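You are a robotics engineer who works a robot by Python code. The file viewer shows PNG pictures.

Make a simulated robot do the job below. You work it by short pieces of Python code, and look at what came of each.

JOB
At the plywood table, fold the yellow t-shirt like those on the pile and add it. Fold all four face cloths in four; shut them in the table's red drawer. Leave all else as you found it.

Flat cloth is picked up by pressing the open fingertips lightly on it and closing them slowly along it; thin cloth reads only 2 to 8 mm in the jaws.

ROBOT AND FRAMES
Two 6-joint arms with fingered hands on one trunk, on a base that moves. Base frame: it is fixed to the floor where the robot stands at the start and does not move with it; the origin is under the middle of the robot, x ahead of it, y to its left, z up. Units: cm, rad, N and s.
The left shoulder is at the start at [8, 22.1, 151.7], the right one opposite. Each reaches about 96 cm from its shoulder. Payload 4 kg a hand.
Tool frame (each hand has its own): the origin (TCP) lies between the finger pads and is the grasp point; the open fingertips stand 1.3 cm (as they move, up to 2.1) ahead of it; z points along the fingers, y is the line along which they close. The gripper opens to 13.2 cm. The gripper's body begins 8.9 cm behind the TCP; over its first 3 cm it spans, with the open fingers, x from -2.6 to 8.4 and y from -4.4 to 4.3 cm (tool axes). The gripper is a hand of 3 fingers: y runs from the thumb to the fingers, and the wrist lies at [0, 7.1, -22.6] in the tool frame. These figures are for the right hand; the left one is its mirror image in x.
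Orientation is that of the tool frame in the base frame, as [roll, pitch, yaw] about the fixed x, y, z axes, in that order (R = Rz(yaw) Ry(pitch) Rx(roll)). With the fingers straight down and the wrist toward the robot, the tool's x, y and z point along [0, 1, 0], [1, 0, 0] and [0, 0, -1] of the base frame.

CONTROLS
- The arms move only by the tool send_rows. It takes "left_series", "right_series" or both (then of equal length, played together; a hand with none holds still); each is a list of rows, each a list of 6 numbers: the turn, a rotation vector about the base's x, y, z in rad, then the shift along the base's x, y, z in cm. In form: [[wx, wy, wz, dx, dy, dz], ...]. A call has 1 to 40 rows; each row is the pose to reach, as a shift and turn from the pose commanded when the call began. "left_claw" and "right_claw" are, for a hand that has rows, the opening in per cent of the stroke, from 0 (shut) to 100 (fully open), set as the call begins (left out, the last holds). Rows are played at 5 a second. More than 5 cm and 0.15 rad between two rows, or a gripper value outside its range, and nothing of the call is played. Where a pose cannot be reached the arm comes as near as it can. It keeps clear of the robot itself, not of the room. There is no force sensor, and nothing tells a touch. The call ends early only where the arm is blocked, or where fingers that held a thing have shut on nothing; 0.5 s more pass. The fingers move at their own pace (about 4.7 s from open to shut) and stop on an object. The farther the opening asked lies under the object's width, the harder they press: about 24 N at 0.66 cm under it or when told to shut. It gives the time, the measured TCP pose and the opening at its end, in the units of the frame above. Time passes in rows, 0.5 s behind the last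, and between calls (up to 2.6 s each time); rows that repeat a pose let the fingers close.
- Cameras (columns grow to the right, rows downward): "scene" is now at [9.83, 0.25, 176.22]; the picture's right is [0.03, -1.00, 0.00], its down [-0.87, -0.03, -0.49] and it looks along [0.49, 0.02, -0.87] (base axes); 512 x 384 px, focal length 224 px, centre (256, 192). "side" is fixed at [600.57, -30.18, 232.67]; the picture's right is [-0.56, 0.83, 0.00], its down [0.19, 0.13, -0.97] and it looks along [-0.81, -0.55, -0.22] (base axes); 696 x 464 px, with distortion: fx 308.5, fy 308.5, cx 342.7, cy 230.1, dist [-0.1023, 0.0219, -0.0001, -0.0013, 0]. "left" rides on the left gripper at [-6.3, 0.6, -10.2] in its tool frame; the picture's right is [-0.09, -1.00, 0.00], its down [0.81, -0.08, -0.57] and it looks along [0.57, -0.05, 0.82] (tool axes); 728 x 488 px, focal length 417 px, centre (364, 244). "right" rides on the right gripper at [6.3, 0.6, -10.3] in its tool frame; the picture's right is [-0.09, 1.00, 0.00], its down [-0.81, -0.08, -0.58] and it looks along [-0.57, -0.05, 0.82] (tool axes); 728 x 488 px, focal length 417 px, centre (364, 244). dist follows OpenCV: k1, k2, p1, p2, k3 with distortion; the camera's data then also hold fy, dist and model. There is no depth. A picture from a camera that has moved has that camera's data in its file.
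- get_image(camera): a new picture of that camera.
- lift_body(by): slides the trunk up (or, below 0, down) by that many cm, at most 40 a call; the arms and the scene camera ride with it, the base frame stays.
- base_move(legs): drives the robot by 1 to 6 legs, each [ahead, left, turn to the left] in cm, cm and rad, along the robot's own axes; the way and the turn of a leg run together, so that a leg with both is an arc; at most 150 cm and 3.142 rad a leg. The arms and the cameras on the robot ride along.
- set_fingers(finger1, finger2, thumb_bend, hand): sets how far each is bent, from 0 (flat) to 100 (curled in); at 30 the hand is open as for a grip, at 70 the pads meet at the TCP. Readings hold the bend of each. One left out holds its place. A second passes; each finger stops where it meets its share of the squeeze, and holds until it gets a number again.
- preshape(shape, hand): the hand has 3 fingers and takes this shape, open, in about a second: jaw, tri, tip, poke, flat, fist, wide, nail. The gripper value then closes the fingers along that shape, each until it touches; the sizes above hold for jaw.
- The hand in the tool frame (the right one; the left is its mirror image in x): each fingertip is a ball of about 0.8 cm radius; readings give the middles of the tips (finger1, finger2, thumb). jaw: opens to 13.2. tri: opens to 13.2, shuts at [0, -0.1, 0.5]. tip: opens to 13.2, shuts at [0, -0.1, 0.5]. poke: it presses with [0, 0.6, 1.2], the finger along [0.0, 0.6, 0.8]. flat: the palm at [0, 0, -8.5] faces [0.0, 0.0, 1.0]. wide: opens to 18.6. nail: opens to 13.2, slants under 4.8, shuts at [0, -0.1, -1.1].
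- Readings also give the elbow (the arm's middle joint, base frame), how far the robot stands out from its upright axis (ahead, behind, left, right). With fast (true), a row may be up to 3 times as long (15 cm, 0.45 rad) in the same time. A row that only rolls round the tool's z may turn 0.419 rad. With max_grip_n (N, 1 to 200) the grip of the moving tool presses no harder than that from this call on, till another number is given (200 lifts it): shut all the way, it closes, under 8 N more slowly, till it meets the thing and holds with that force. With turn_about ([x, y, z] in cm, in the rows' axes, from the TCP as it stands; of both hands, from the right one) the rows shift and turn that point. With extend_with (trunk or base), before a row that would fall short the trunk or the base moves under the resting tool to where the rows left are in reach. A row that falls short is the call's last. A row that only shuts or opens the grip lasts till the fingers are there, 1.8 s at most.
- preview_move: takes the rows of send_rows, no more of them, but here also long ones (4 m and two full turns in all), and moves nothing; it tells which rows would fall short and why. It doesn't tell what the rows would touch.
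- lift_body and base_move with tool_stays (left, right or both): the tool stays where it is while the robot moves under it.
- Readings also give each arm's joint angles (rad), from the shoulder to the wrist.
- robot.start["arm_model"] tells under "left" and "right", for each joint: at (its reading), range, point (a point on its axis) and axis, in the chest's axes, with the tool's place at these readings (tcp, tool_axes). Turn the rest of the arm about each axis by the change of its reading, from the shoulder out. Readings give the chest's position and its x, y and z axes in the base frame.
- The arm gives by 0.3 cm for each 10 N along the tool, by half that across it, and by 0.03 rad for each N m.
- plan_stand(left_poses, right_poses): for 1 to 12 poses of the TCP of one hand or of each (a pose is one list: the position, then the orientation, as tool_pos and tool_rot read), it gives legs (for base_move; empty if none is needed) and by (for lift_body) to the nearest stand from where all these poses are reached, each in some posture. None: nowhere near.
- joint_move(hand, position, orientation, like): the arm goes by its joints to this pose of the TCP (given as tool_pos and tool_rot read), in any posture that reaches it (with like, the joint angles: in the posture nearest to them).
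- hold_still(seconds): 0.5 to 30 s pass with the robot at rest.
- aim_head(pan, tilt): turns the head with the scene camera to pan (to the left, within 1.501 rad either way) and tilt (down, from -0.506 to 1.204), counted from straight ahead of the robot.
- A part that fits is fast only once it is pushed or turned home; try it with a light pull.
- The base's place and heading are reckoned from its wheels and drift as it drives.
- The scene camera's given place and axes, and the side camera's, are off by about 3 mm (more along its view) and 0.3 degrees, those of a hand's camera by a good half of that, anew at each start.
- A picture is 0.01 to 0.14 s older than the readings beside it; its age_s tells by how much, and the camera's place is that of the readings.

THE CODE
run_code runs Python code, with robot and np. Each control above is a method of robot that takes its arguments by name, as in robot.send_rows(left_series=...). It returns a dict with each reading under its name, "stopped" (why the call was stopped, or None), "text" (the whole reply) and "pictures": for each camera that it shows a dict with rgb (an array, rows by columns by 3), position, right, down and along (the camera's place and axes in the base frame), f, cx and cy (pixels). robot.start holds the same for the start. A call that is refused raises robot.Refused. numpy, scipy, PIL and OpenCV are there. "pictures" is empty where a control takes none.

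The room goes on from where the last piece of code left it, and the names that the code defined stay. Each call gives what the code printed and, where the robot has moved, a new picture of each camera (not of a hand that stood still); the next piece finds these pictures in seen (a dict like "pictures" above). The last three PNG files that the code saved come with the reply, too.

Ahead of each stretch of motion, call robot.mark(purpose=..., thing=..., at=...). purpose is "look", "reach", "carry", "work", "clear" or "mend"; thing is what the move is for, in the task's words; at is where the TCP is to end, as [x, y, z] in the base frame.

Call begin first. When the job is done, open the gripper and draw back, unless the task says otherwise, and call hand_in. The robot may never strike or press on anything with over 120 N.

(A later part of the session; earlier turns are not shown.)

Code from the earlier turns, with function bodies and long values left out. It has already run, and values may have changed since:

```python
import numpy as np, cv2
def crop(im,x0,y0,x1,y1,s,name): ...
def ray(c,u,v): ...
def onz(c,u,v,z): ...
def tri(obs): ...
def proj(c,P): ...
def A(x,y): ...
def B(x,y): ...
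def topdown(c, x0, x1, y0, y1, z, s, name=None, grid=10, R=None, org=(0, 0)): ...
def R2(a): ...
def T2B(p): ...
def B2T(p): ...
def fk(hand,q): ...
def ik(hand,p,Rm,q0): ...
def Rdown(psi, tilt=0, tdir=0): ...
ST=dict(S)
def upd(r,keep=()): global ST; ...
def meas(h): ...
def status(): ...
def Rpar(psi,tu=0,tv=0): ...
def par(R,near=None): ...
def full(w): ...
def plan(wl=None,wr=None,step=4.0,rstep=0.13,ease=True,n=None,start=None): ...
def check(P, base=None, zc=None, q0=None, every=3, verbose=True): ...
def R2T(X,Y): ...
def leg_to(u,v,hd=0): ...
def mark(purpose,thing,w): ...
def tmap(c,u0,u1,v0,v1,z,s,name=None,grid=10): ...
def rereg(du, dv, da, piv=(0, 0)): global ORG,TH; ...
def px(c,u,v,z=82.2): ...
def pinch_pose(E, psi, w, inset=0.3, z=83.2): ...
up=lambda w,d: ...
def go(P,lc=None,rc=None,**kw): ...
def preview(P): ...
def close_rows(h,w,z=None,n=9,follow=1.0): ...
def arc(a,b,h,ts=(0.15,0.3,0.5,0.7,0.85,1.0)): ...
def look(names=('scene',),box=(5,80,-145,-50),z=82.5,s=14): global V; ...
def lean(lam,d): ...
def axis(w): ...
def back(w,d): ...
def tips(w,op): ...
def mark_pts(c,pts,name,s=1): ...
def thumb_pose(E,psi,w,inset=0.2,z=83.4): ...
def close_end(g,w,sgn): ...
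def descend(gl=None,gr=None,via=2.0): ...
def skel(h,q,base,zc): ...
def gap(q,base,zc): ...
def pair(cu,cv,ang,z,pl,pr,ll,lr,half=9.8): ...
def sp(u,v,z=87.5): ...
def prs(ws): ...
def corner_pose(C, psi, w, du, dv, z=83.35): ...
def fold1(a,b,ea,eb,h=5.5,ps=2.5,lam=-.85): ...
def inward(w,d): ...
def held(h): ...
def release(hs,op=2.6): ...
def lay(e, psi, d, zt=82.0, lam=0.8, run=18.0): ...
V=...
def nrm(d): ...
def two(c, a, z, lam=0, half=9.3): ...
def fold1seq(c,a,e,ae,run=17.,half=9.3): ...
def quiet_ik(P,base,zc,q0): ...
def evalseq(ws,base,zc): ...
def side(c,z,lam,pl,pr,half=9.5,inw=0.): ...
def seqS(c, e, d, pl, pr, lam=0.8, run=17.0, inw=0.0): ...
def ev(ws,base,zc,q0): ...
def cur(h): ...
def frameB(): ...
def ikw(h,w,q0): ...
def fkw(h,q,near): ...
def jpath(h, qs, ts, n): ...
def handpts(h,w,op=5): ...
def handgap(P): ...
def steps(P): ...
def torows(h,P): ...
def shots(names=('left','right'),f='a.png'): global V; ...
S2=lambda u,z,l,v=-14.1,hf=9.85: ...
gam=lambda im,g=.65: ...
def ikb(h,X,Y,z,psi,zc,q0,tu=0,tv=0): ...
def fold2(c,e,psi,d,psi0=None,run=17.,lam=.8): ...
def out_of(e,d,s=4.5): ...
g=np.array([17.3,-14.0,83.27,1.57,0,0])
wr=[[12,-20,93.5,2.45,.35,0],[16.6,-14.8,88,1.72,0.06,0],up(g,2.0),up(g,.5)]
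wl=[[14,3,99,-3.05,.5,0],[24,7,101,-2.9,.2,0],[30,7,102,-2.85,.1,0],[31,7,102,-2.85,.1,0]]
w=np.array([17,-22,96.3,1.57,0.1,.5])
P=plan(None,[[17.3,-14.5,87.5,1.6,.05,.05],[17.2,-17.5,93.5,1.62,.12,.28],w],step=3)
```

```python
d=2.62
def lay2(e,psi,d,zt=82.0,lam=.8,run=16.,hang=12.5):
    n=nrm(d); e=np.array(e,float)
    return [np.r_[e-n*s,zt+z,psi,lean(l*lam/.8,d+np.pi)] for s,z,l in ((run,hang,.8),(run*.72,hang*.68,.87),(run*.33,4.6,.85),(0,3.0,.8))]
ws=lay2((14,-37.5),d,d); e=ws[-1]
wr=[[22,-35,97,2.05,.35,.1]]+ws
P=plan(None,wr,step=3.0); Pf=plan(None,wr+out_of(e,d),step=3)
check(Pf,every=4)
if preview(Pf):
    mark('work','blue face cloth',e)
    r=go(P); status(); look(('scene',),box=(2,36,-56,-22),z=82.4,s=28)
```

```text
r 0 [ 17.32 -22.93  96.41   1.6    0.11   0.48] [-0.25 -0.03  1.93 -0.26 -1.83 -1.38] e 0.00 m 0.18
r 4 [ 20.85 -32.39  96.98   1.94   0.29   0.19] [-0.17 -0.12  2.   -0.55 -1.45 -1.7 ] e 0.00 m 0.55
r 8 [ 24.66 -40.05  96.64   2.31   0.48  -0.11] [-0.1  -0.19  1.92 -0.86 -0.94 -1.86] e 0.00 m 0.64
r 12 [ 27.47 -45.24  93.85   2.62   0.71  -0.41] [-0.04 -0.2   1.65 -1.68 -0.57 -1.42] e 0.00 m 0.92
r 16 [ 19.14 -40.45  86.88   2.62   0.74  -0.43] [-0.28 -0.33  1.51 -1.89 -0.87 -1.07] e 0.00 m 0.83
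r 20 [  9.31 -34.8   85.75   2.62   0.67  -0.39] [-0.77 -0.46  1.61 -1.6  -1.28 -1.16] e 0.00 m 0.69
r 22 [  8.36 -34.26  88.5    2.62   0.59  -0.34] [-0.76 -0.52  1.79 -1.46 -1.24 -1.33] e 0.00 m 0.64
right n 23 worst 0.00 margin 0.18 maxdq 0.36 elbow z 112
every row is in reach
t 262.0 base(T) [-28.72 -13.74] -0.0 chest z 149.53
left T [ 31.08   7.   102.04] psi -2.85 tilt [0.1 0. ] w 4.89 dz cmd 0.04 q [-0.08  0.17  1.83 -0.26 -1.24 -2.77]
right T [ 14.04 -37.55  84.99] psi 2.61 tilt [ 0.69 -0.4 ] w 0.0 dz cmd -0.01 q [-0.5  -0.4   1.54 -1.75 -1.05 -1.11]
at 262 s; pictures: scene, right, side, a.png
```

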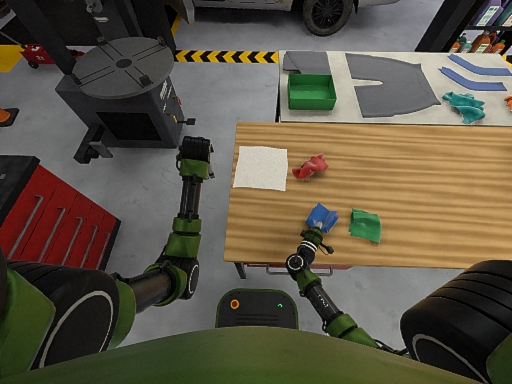

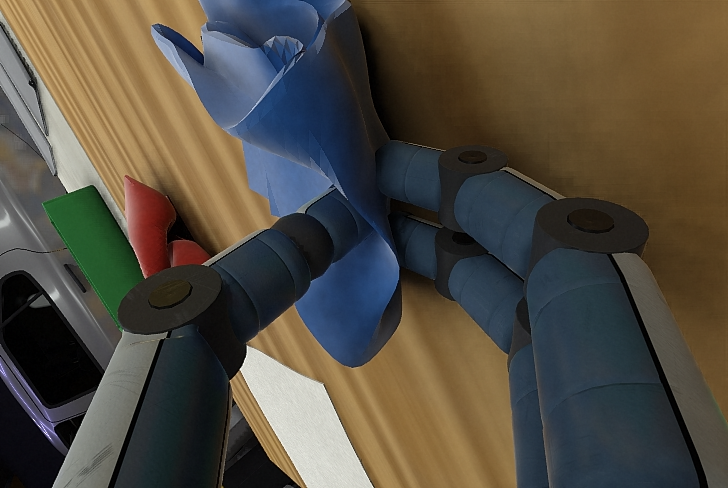

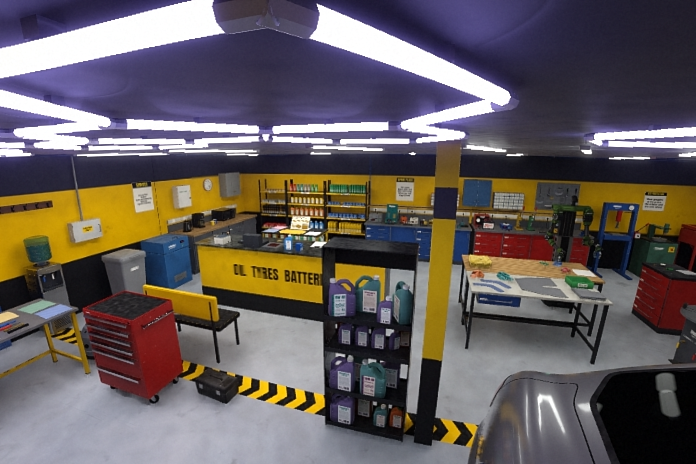

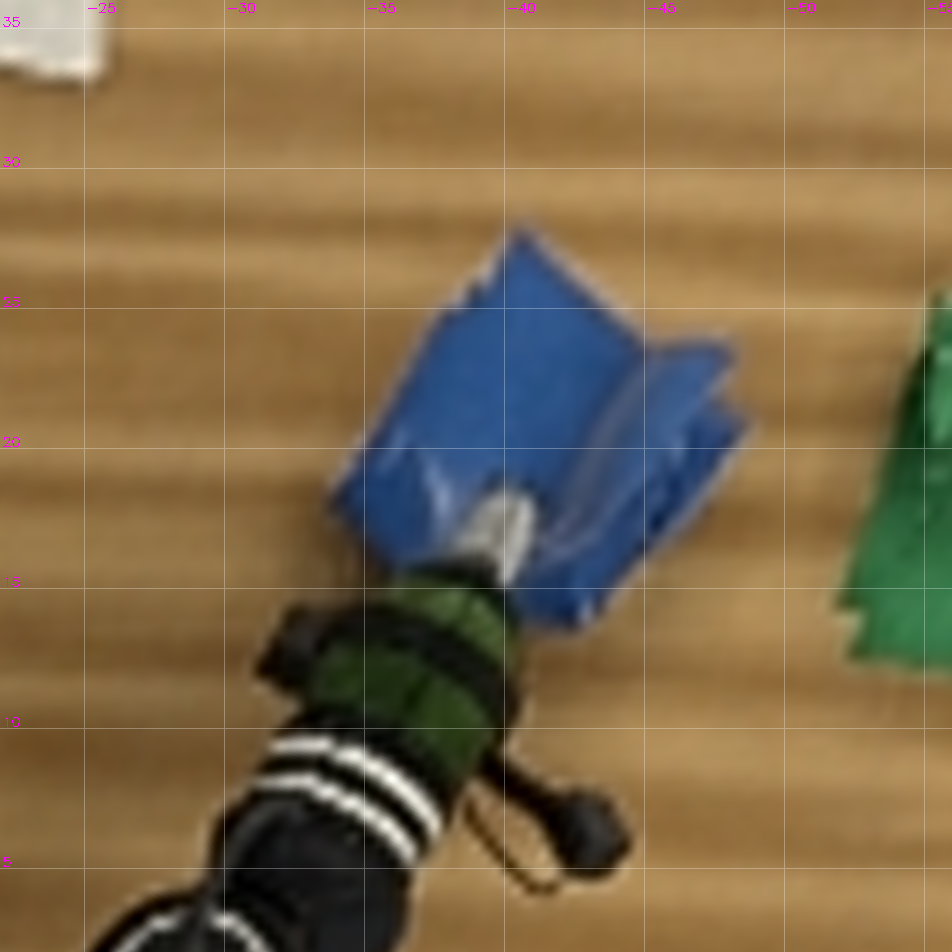

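```python
w=np.array([19,-34,100,2.9,.1,0])
wr=out_of(e,d)+[[13,-34,95,2.75,.35,-.15],w]
P=plan(None,wr,step=3.2)
if preview(P):
    mark('clear','blue face cloth',w)
    release(['right'],2.5); r=go(P,rc=5/.132)
    look(('scene','right'),box=(2,36,-56,-22),z=82.4,s=28)
```

```text
every row is in reach
open [2.59]
at 266 s; pictures: scene, right, side, a.png, b.png
```

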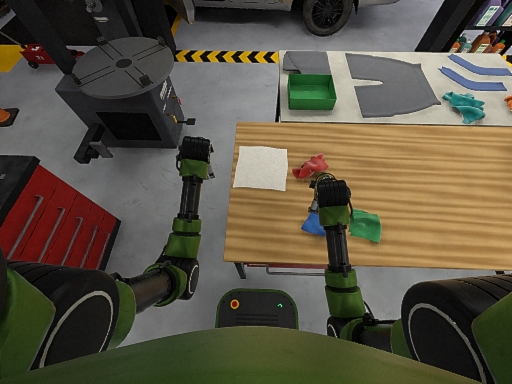

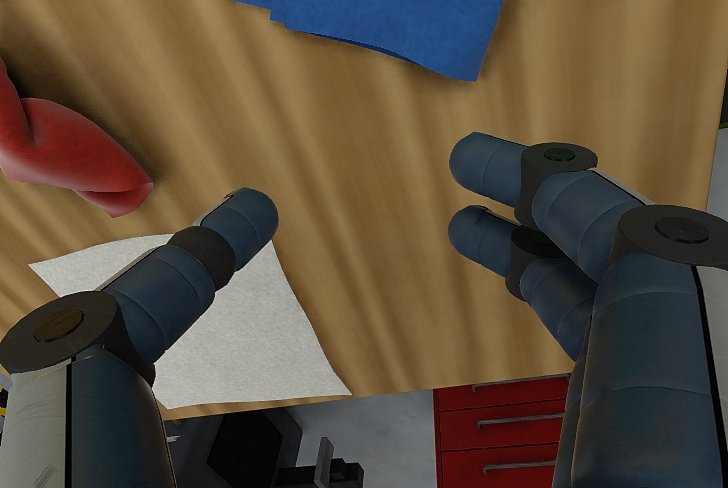

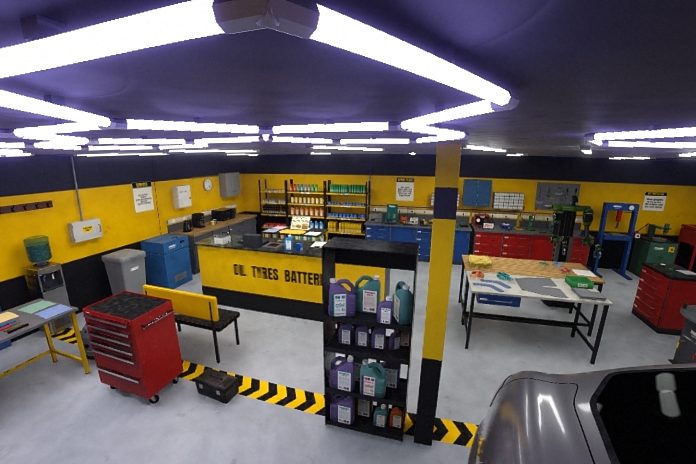

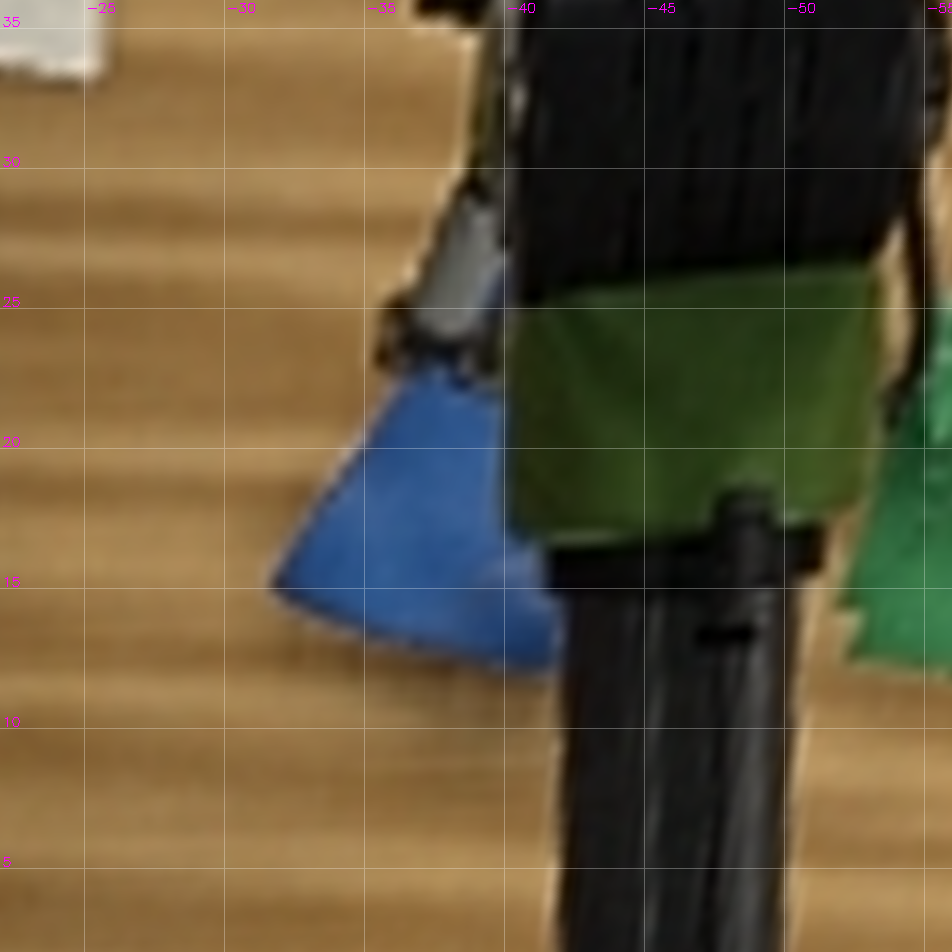

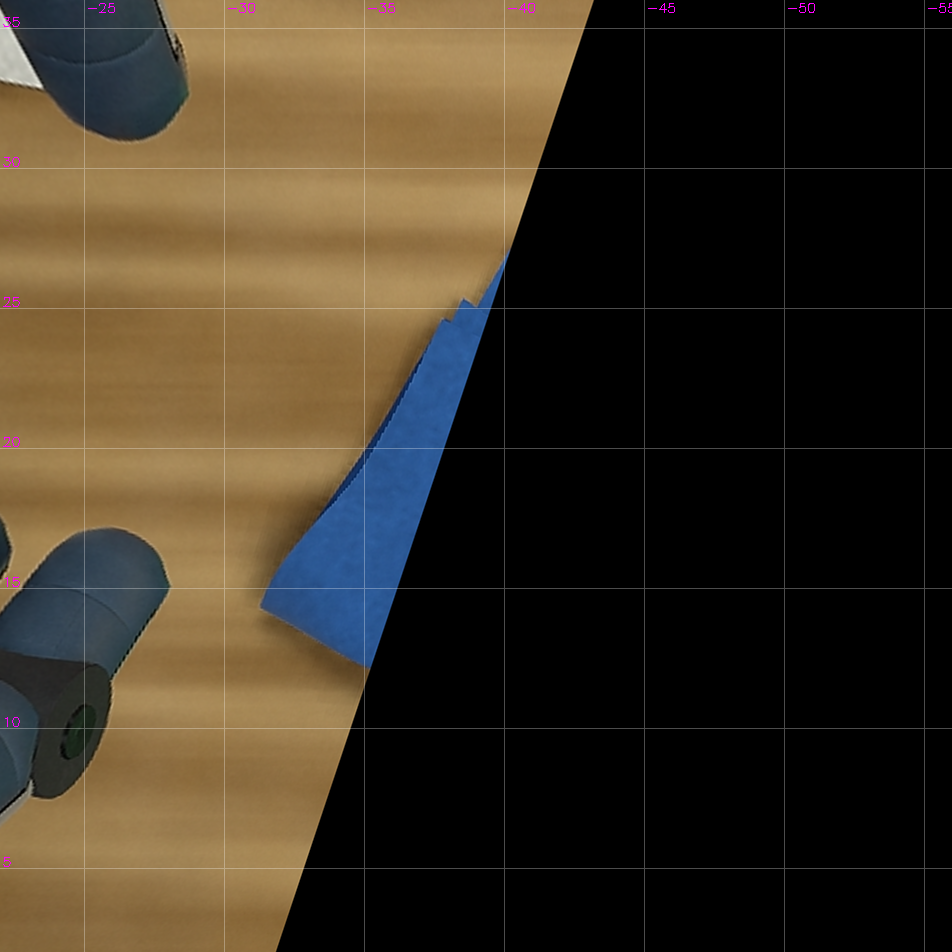

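```python
aw=-.048
gl=np.array([46.6,-4.3,83.22,-np.pi+aw,0,0]); gr=np.array([45.7,-23.5,83.22,np.pi+aw,0,0])
P=plan([up(gl,16.3)],[up(gr,16.3)],step=4.3); check(P,verbose=False)
if preview(P):
    mark('reach','white face cloth',gl)
    r=go(P,lc=4.4/.132,rc=4.4/.132)
    look(('scene',),box=(2,36,-68,-26),z=82.4,s=24); Vb=V['scene']
```

```text
left n 9 worst 0.00 margin 0.05 maxdq 0.15 elbow z 113
right n 9 worst 0.00 margin 0.17 maxdq 0.20 elbow z 112
every row is in reach
at 268 s; pictures: scene, right, left, side, a.png
```

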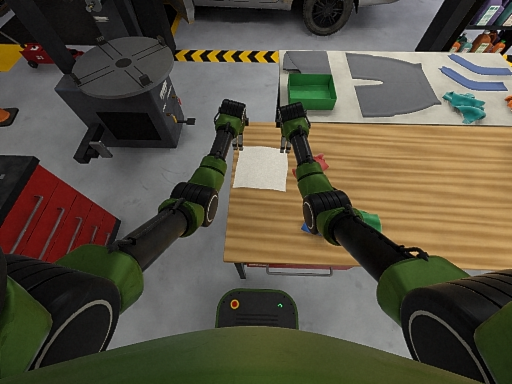

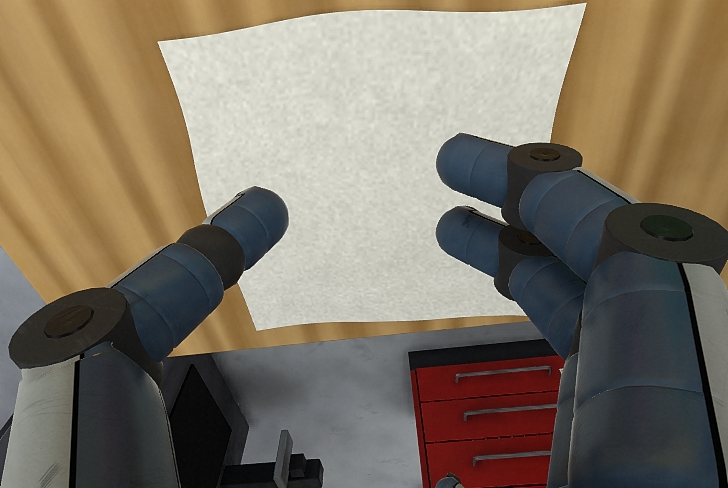

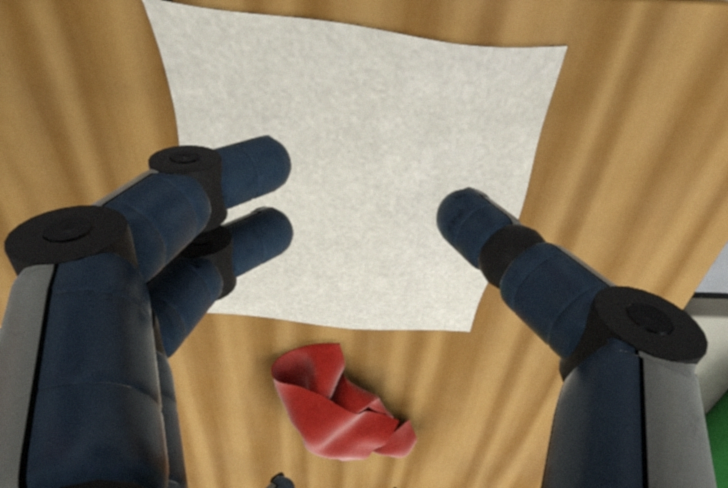

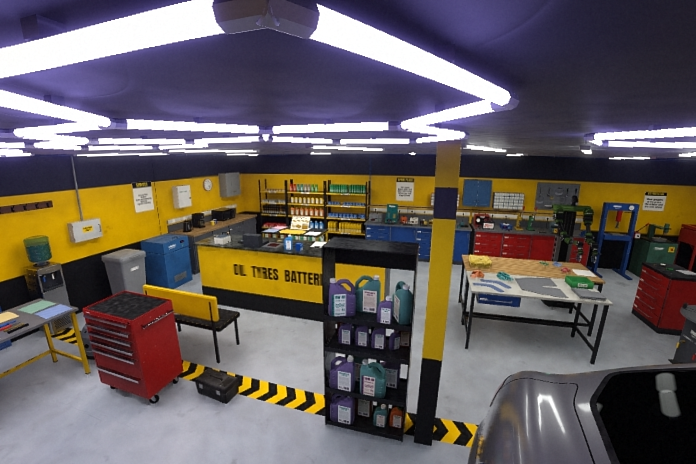

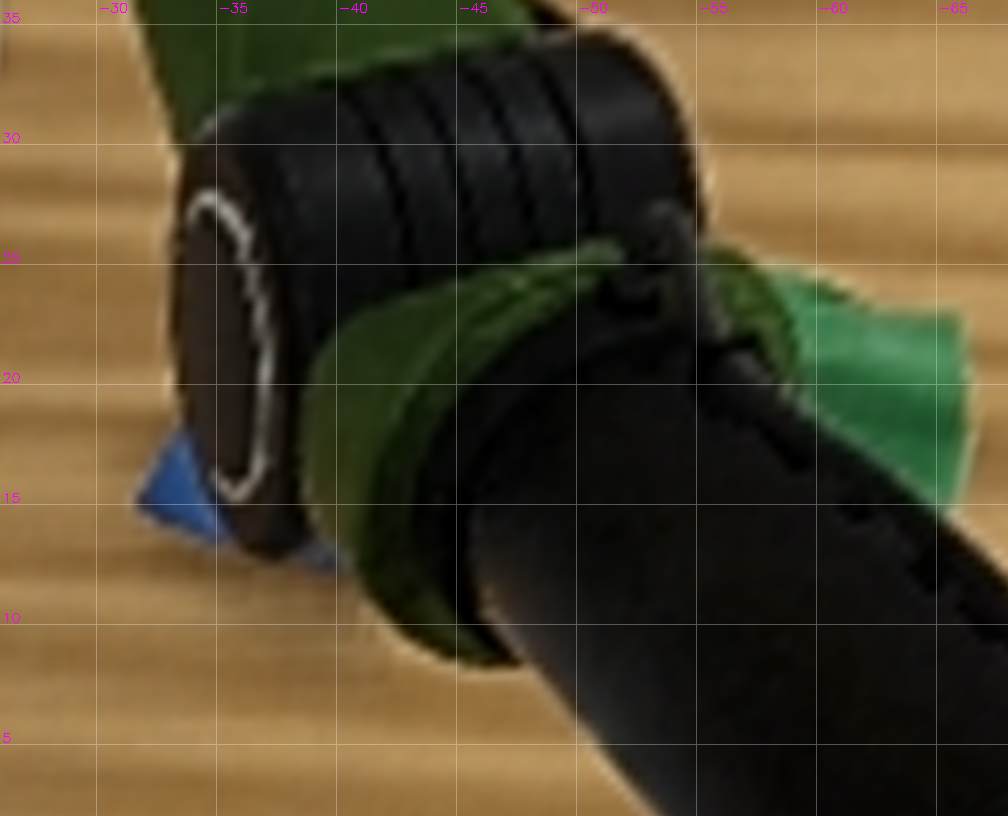

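```python
for n in ('left','right'): V[n]=robot.get_image(camera=n)['pictures'][n]
Vred2=dict(V)
FR,NR,FL=[px(V['right'],*p,82.15) for p in ((158,41),(586,3),(257,330))]
FL2,FR2=[px(V['left'],*p,82.15) for p in ((567,46),(471,332))]
print(FR,NR,FL,FL2,FR2)
tmap(V['left'],30,64,-31,3,82.15,26,'a.png',2); tmap(V['right'],30,64,-31,3,82.15,26,'b.png',2)
r=upd(robot.lift_body(by=-12.3)); status()
```

```text
[ 57.85 -27.1   82.15] [ 32.68 -25.52  82.15] [59.08 -2.19 82.15] [59.03 -2.01 82.15] [ 57.97 -26.95  82.15]
t 269.9 base(T) [-28.71 -13.74] -0.0 chest z 137.21
left T [46.71 -4.27 87.27] psi 3.09 tilt [0. 0.] w 4.24 dz cmd 0.00 q [-0.21  0.68  0.98 -0.13 -0.97 -2.95]
right T [ 45.84 -23.47  87.26] psi 3.09 tilt [ 0. -0.] w 4.35 dz cmd 0.00 q [-0.21  0.65  1.04 -0.2  -1.01 -2.83]
at 270 s; pictures: scene, right, left, side, a.png, b.png
```

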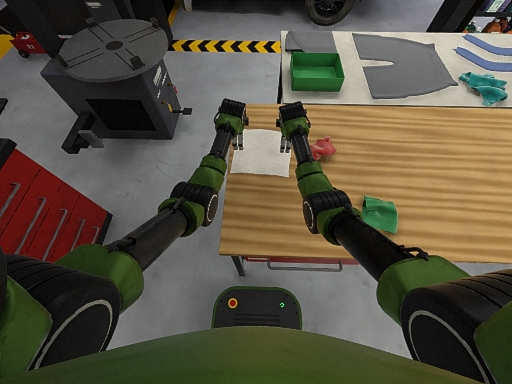

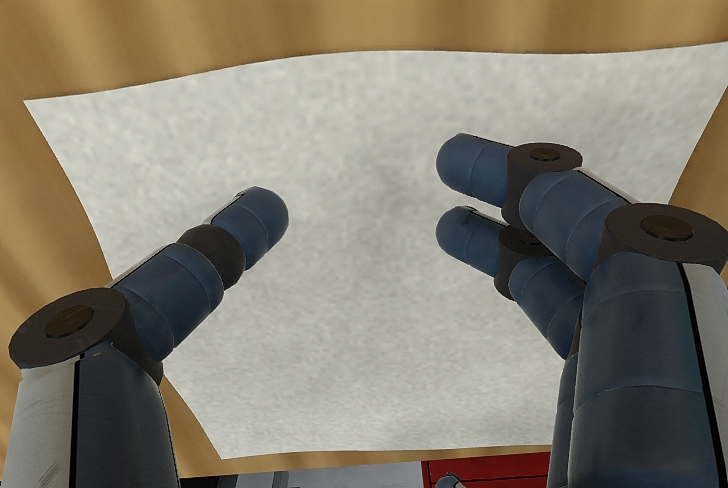

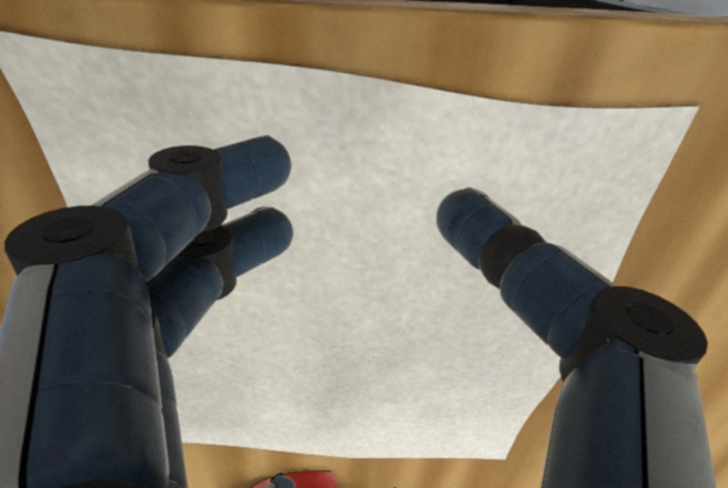

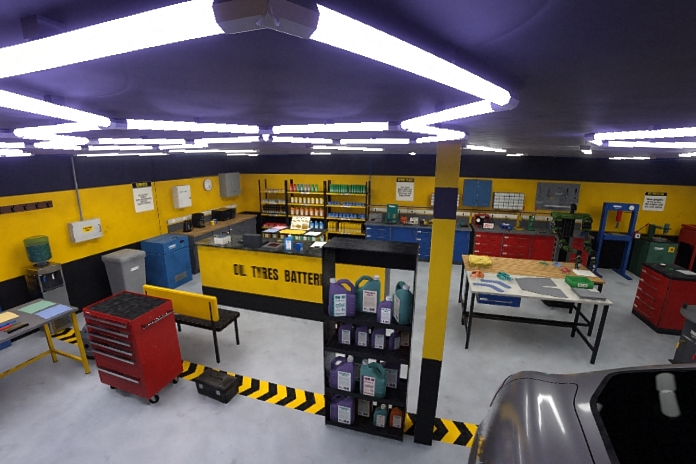

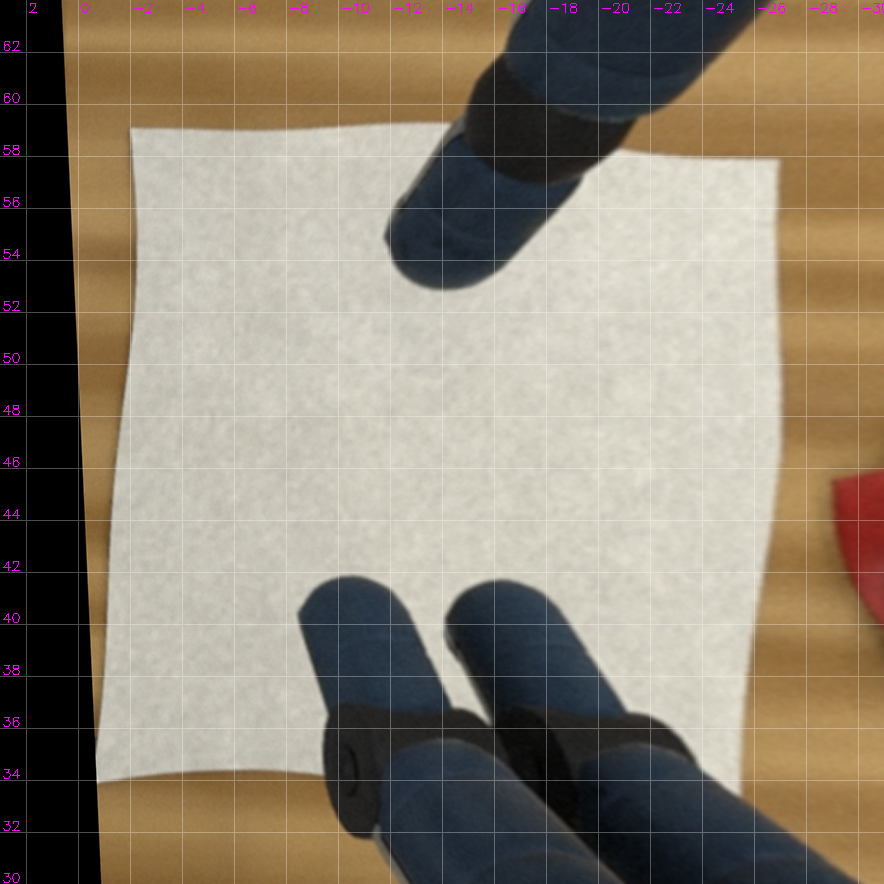

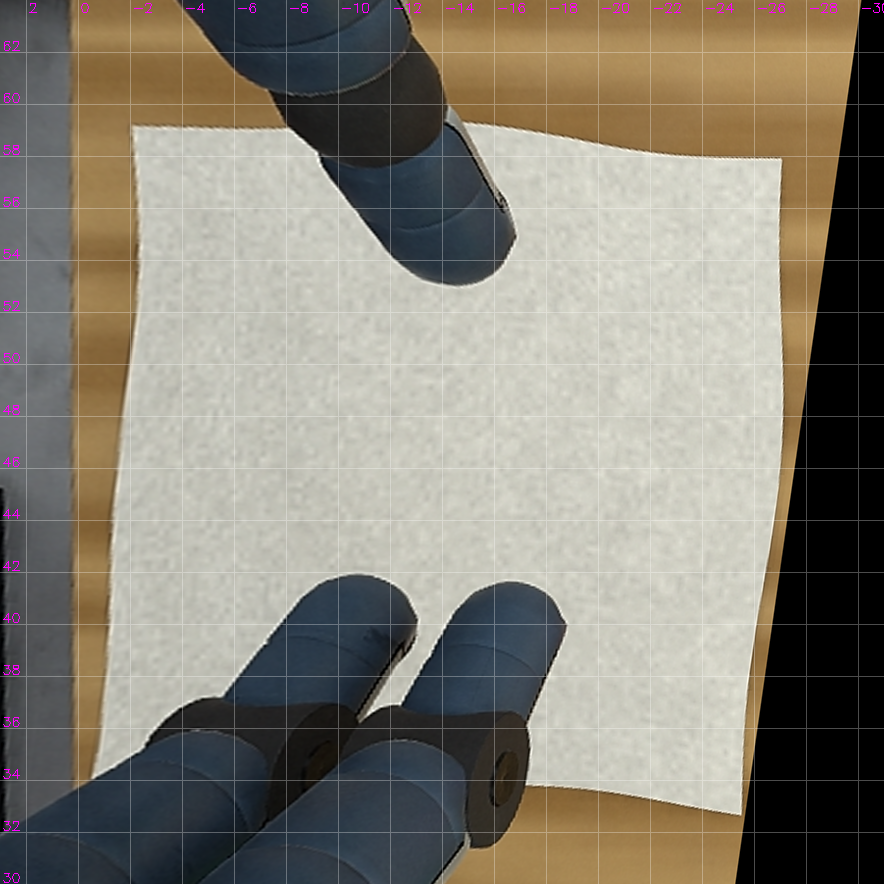

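```python
gl=np.array([46.35,-4.35,83.22,-np.pi-.04,0,0]); gr=np.array([45.4,-24.1,83.22,np.pi-.048,0,0])
P={'left':np.array([up(gl,2.2),up(gl,.6),gl]),'right':np.array([up(gr,2.2),up(gr,.6),gr])}
if preview(P):
    r=go(P); status()
    mark('work','white face cloth',gl)
    r=go({'left':np.array([gl]),'right':np.array([gr])},lc=0,rc=0); print(held('left'),held('right'))
    S2=lambda u,z,l,v=-14.2,hf=10.1: side((u,v),z,l,-np.pi,np.pi,hf)
    wl=[up(gl,3.8)+[0,.1,0,0,.04,0],S2(44.5,96,.4)[0]]; wr=[up(gr,3.8)+[0,-.1,0,0,.04,0],S2(44.5,96,.4)[1]]
    P=plan(wl,wr,step=2.8)
    if preview(P): r=go(P); print(held('left'),held('right'))
    look(('scene',),box=(25,70,-36,8),z=82.1,s=20)
```

```text
every row is in reach
t 270.9 base(T) [-28.72 -13.74] -0.0 chest z 137.27
left T [46.28 -4.35 83.5 ] psi 3.10 tilt [-0.01 -0.  ] w 4.29 dz cmd 0.28 q [-0.21  0.69  0.85 -0.13 -0.86 -2.92]
right T [ 45.3  -24.07  83.5 ] psi 3.09 tilt [0.   0.01] w 4.4 dz cmd 0.28 q [-0.2   0.64  0.95 -0.2  -0.91 -2.82]
[0.12 0.1 ] [-0.31 -0.07]
every row is in reach
[0.12 0.1 ] [-0.36 -0.11]
at 276 s; pictures: scene, right, left, side, a.png
```

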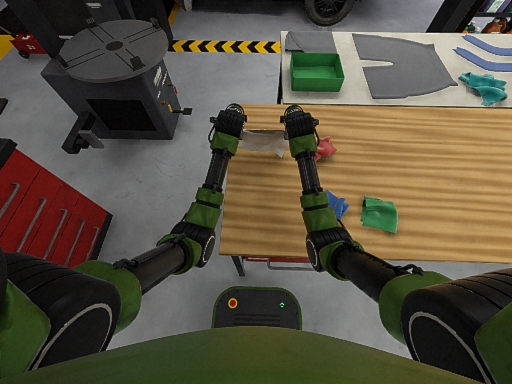

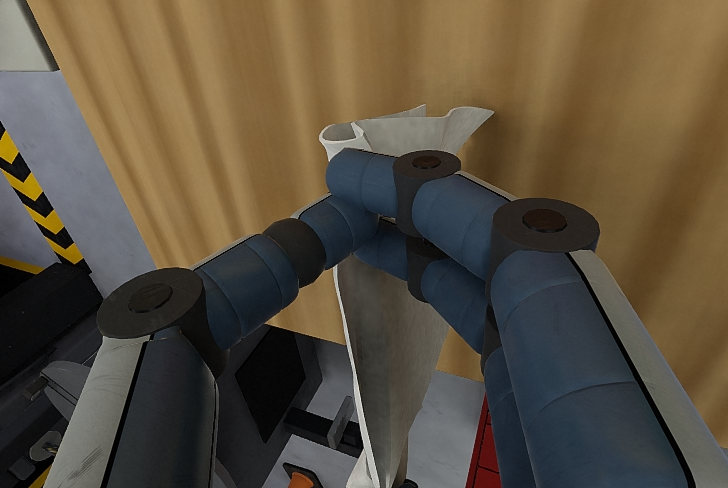

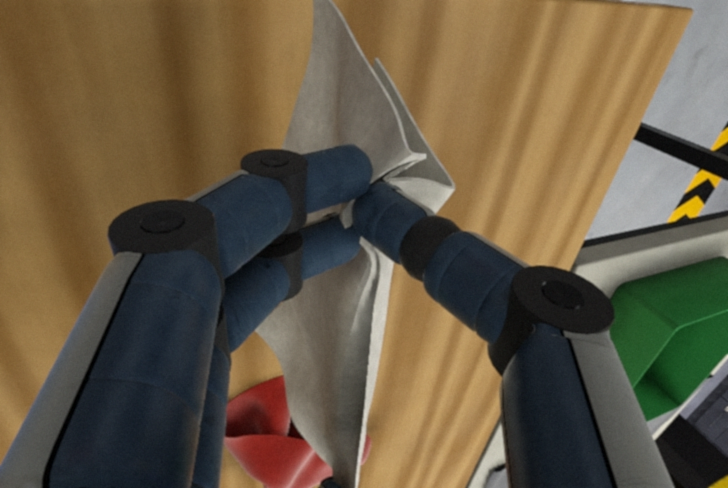

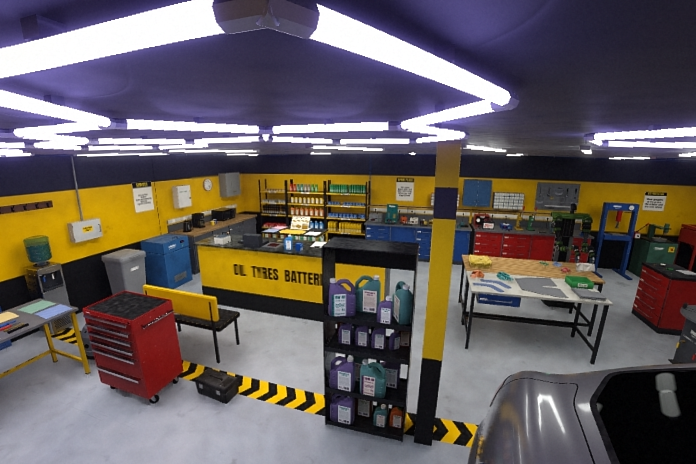

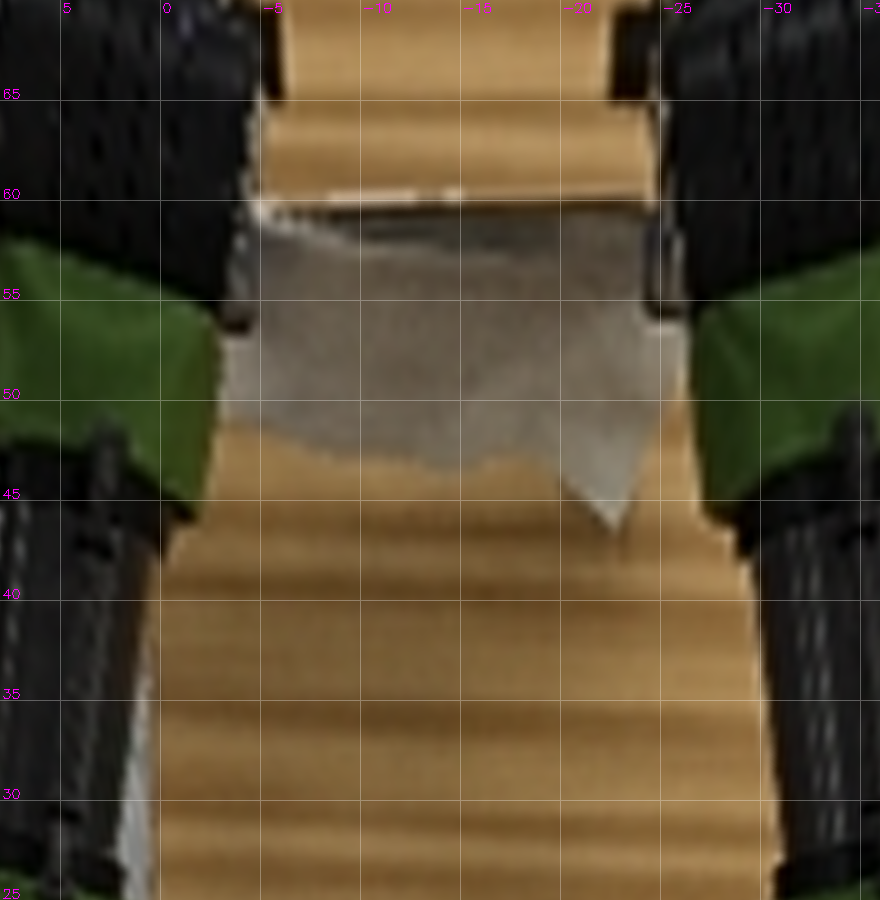

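```python
for n in ('left','right'): V[n]=robot.get_image(camera=n)['pictures'][n]
crop(gam(V['right']['rgb'],.8),290,80,520,300,5,'a.png'); crop(gam(V['left']['rgb'],.8),230,0,480,488,2.6,'b.png'); crop(V['scene']['rgb'],225,110,310,170,14,'c.png')
print(ST['right_fingertips'],ST['left_fingertips']); print([ (k,ST[k]) for k in ST if 'bend' in k or 'finger' in k])
```

```text
[[1.18, -0.06, 0.2], [-1.27, 0.23, 0.49], [0.0, -0.41, 0.05]] [[-1.17, 0.73, 0.52], [1.21, 0.78, 0.46], [0.05, -0.46, 0.32]]
[('left_bend', [71.0, 70.0, 71.0]), ('left_fingertips', [[-1.17, 0.73, 0.52], [1.21, 0.78, 0.46], [0.05, -0.46, 0.32]]), ('right_bend', [74.0, 72.0, 77.0]), ('right_fingertips', [[1.18, -0.06, 0.2], [-1.27, 0.23, 0.49], [0.0, -0.41, 0.05]])]
at 278 s; pictures: a.png, b.png, c.png
```

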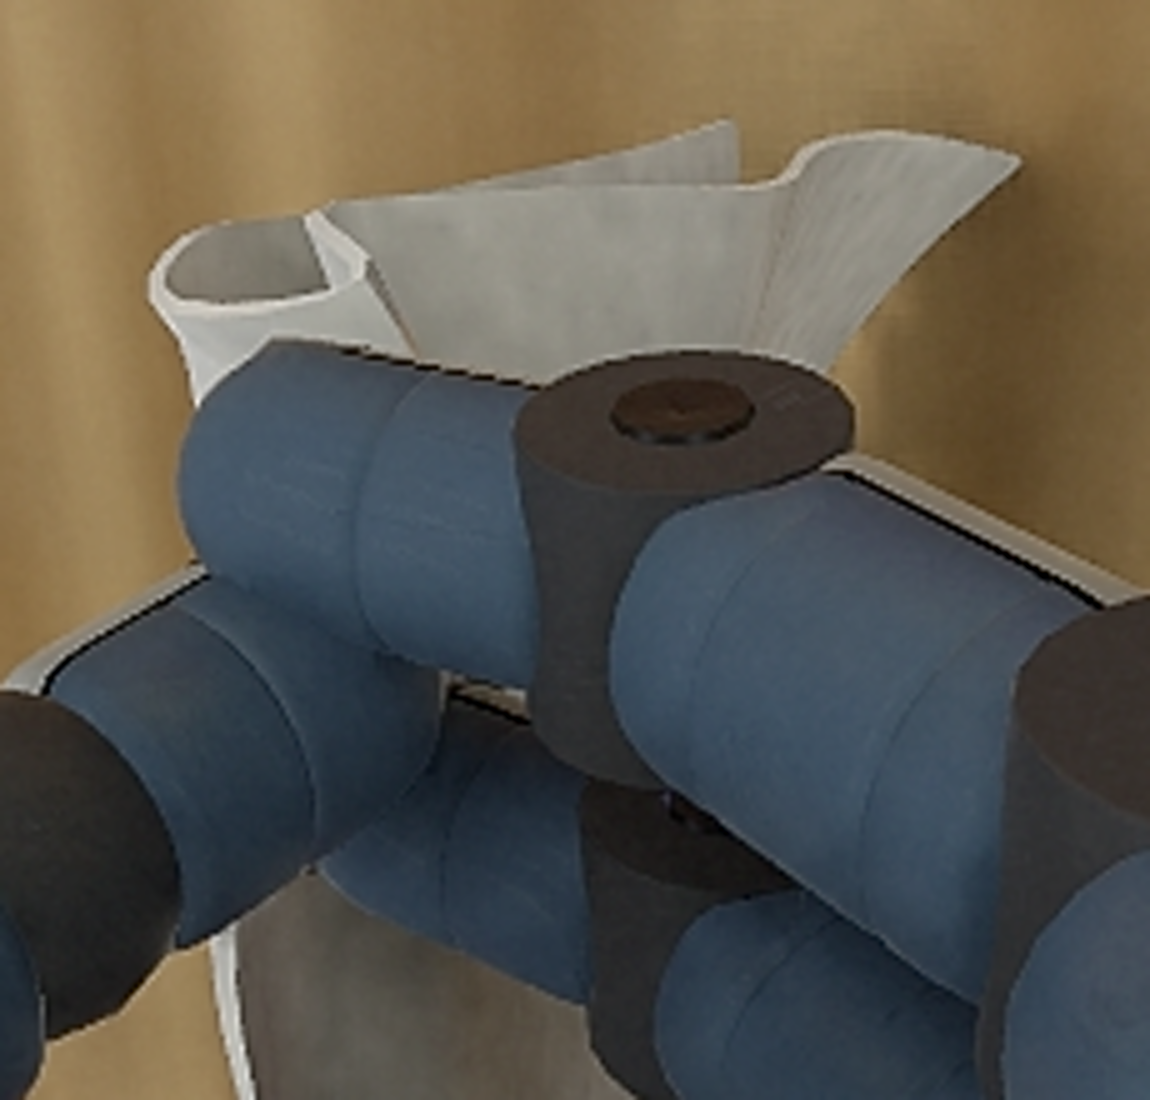

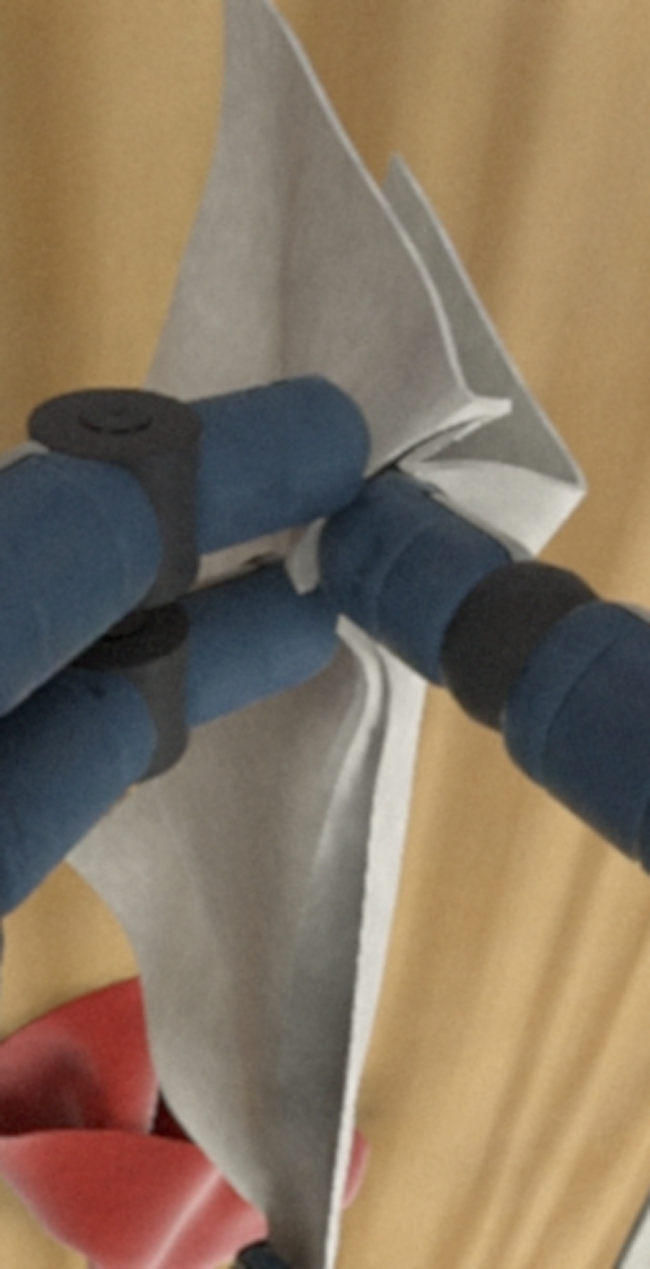

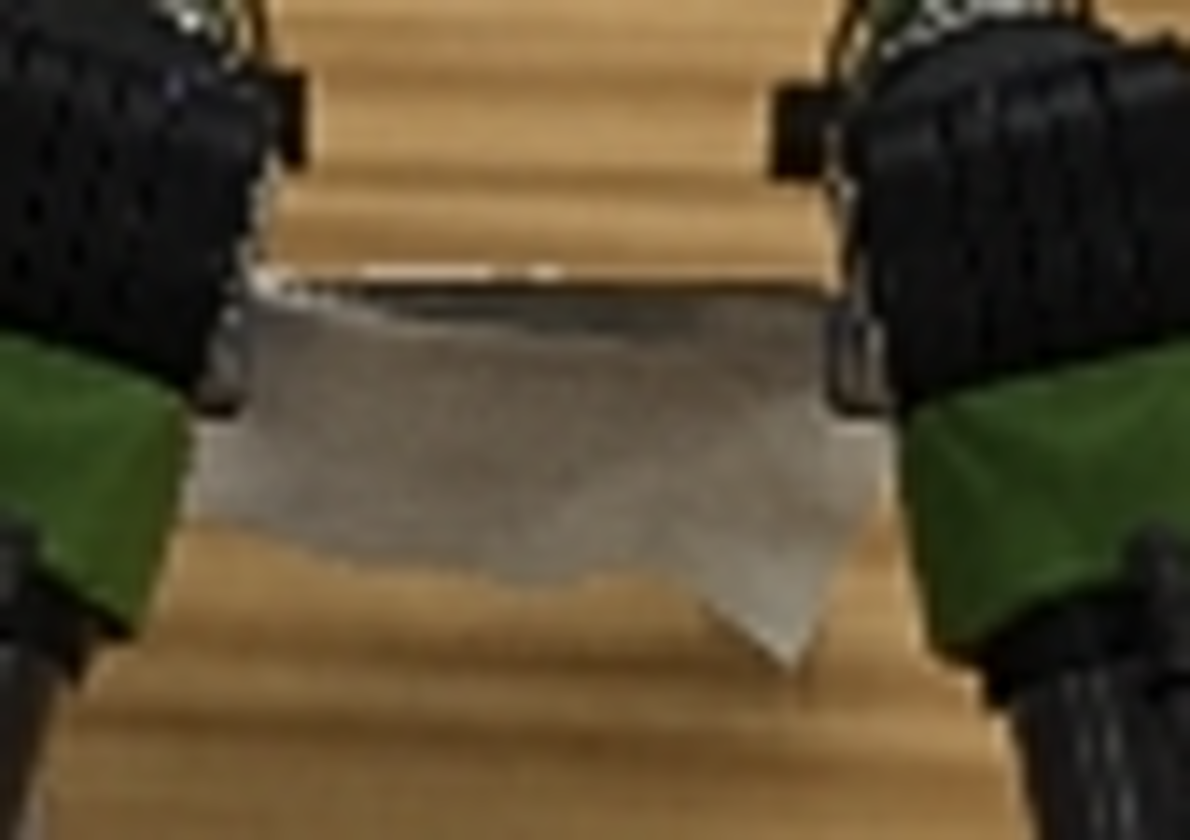

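```python
print(B2T(tri([(V['right'],494,112),(V['scene'],281.6,158)])[0]))
S2=lambda u,z,l,v=-14.2,hf=10.05: side((u,v),z,l,-np.pi,np.pi,hf)
P=plan(*prs([S2(46.5,99.5,.8)]),step=2.5)
if preview(P): r=go(P); print(held('left'),held('right'))
shots(('right','left')); crop(V['scene']['rgb'],225,100,310,170,14,'c.png')
```

```text
[ 42.79 -22.78  82.74]
every row is in reach
[ 0.12 -0.01] [-0.24 -0.47]
at 280 s; pictures: scene, right, left, side, a.png, c.png
```

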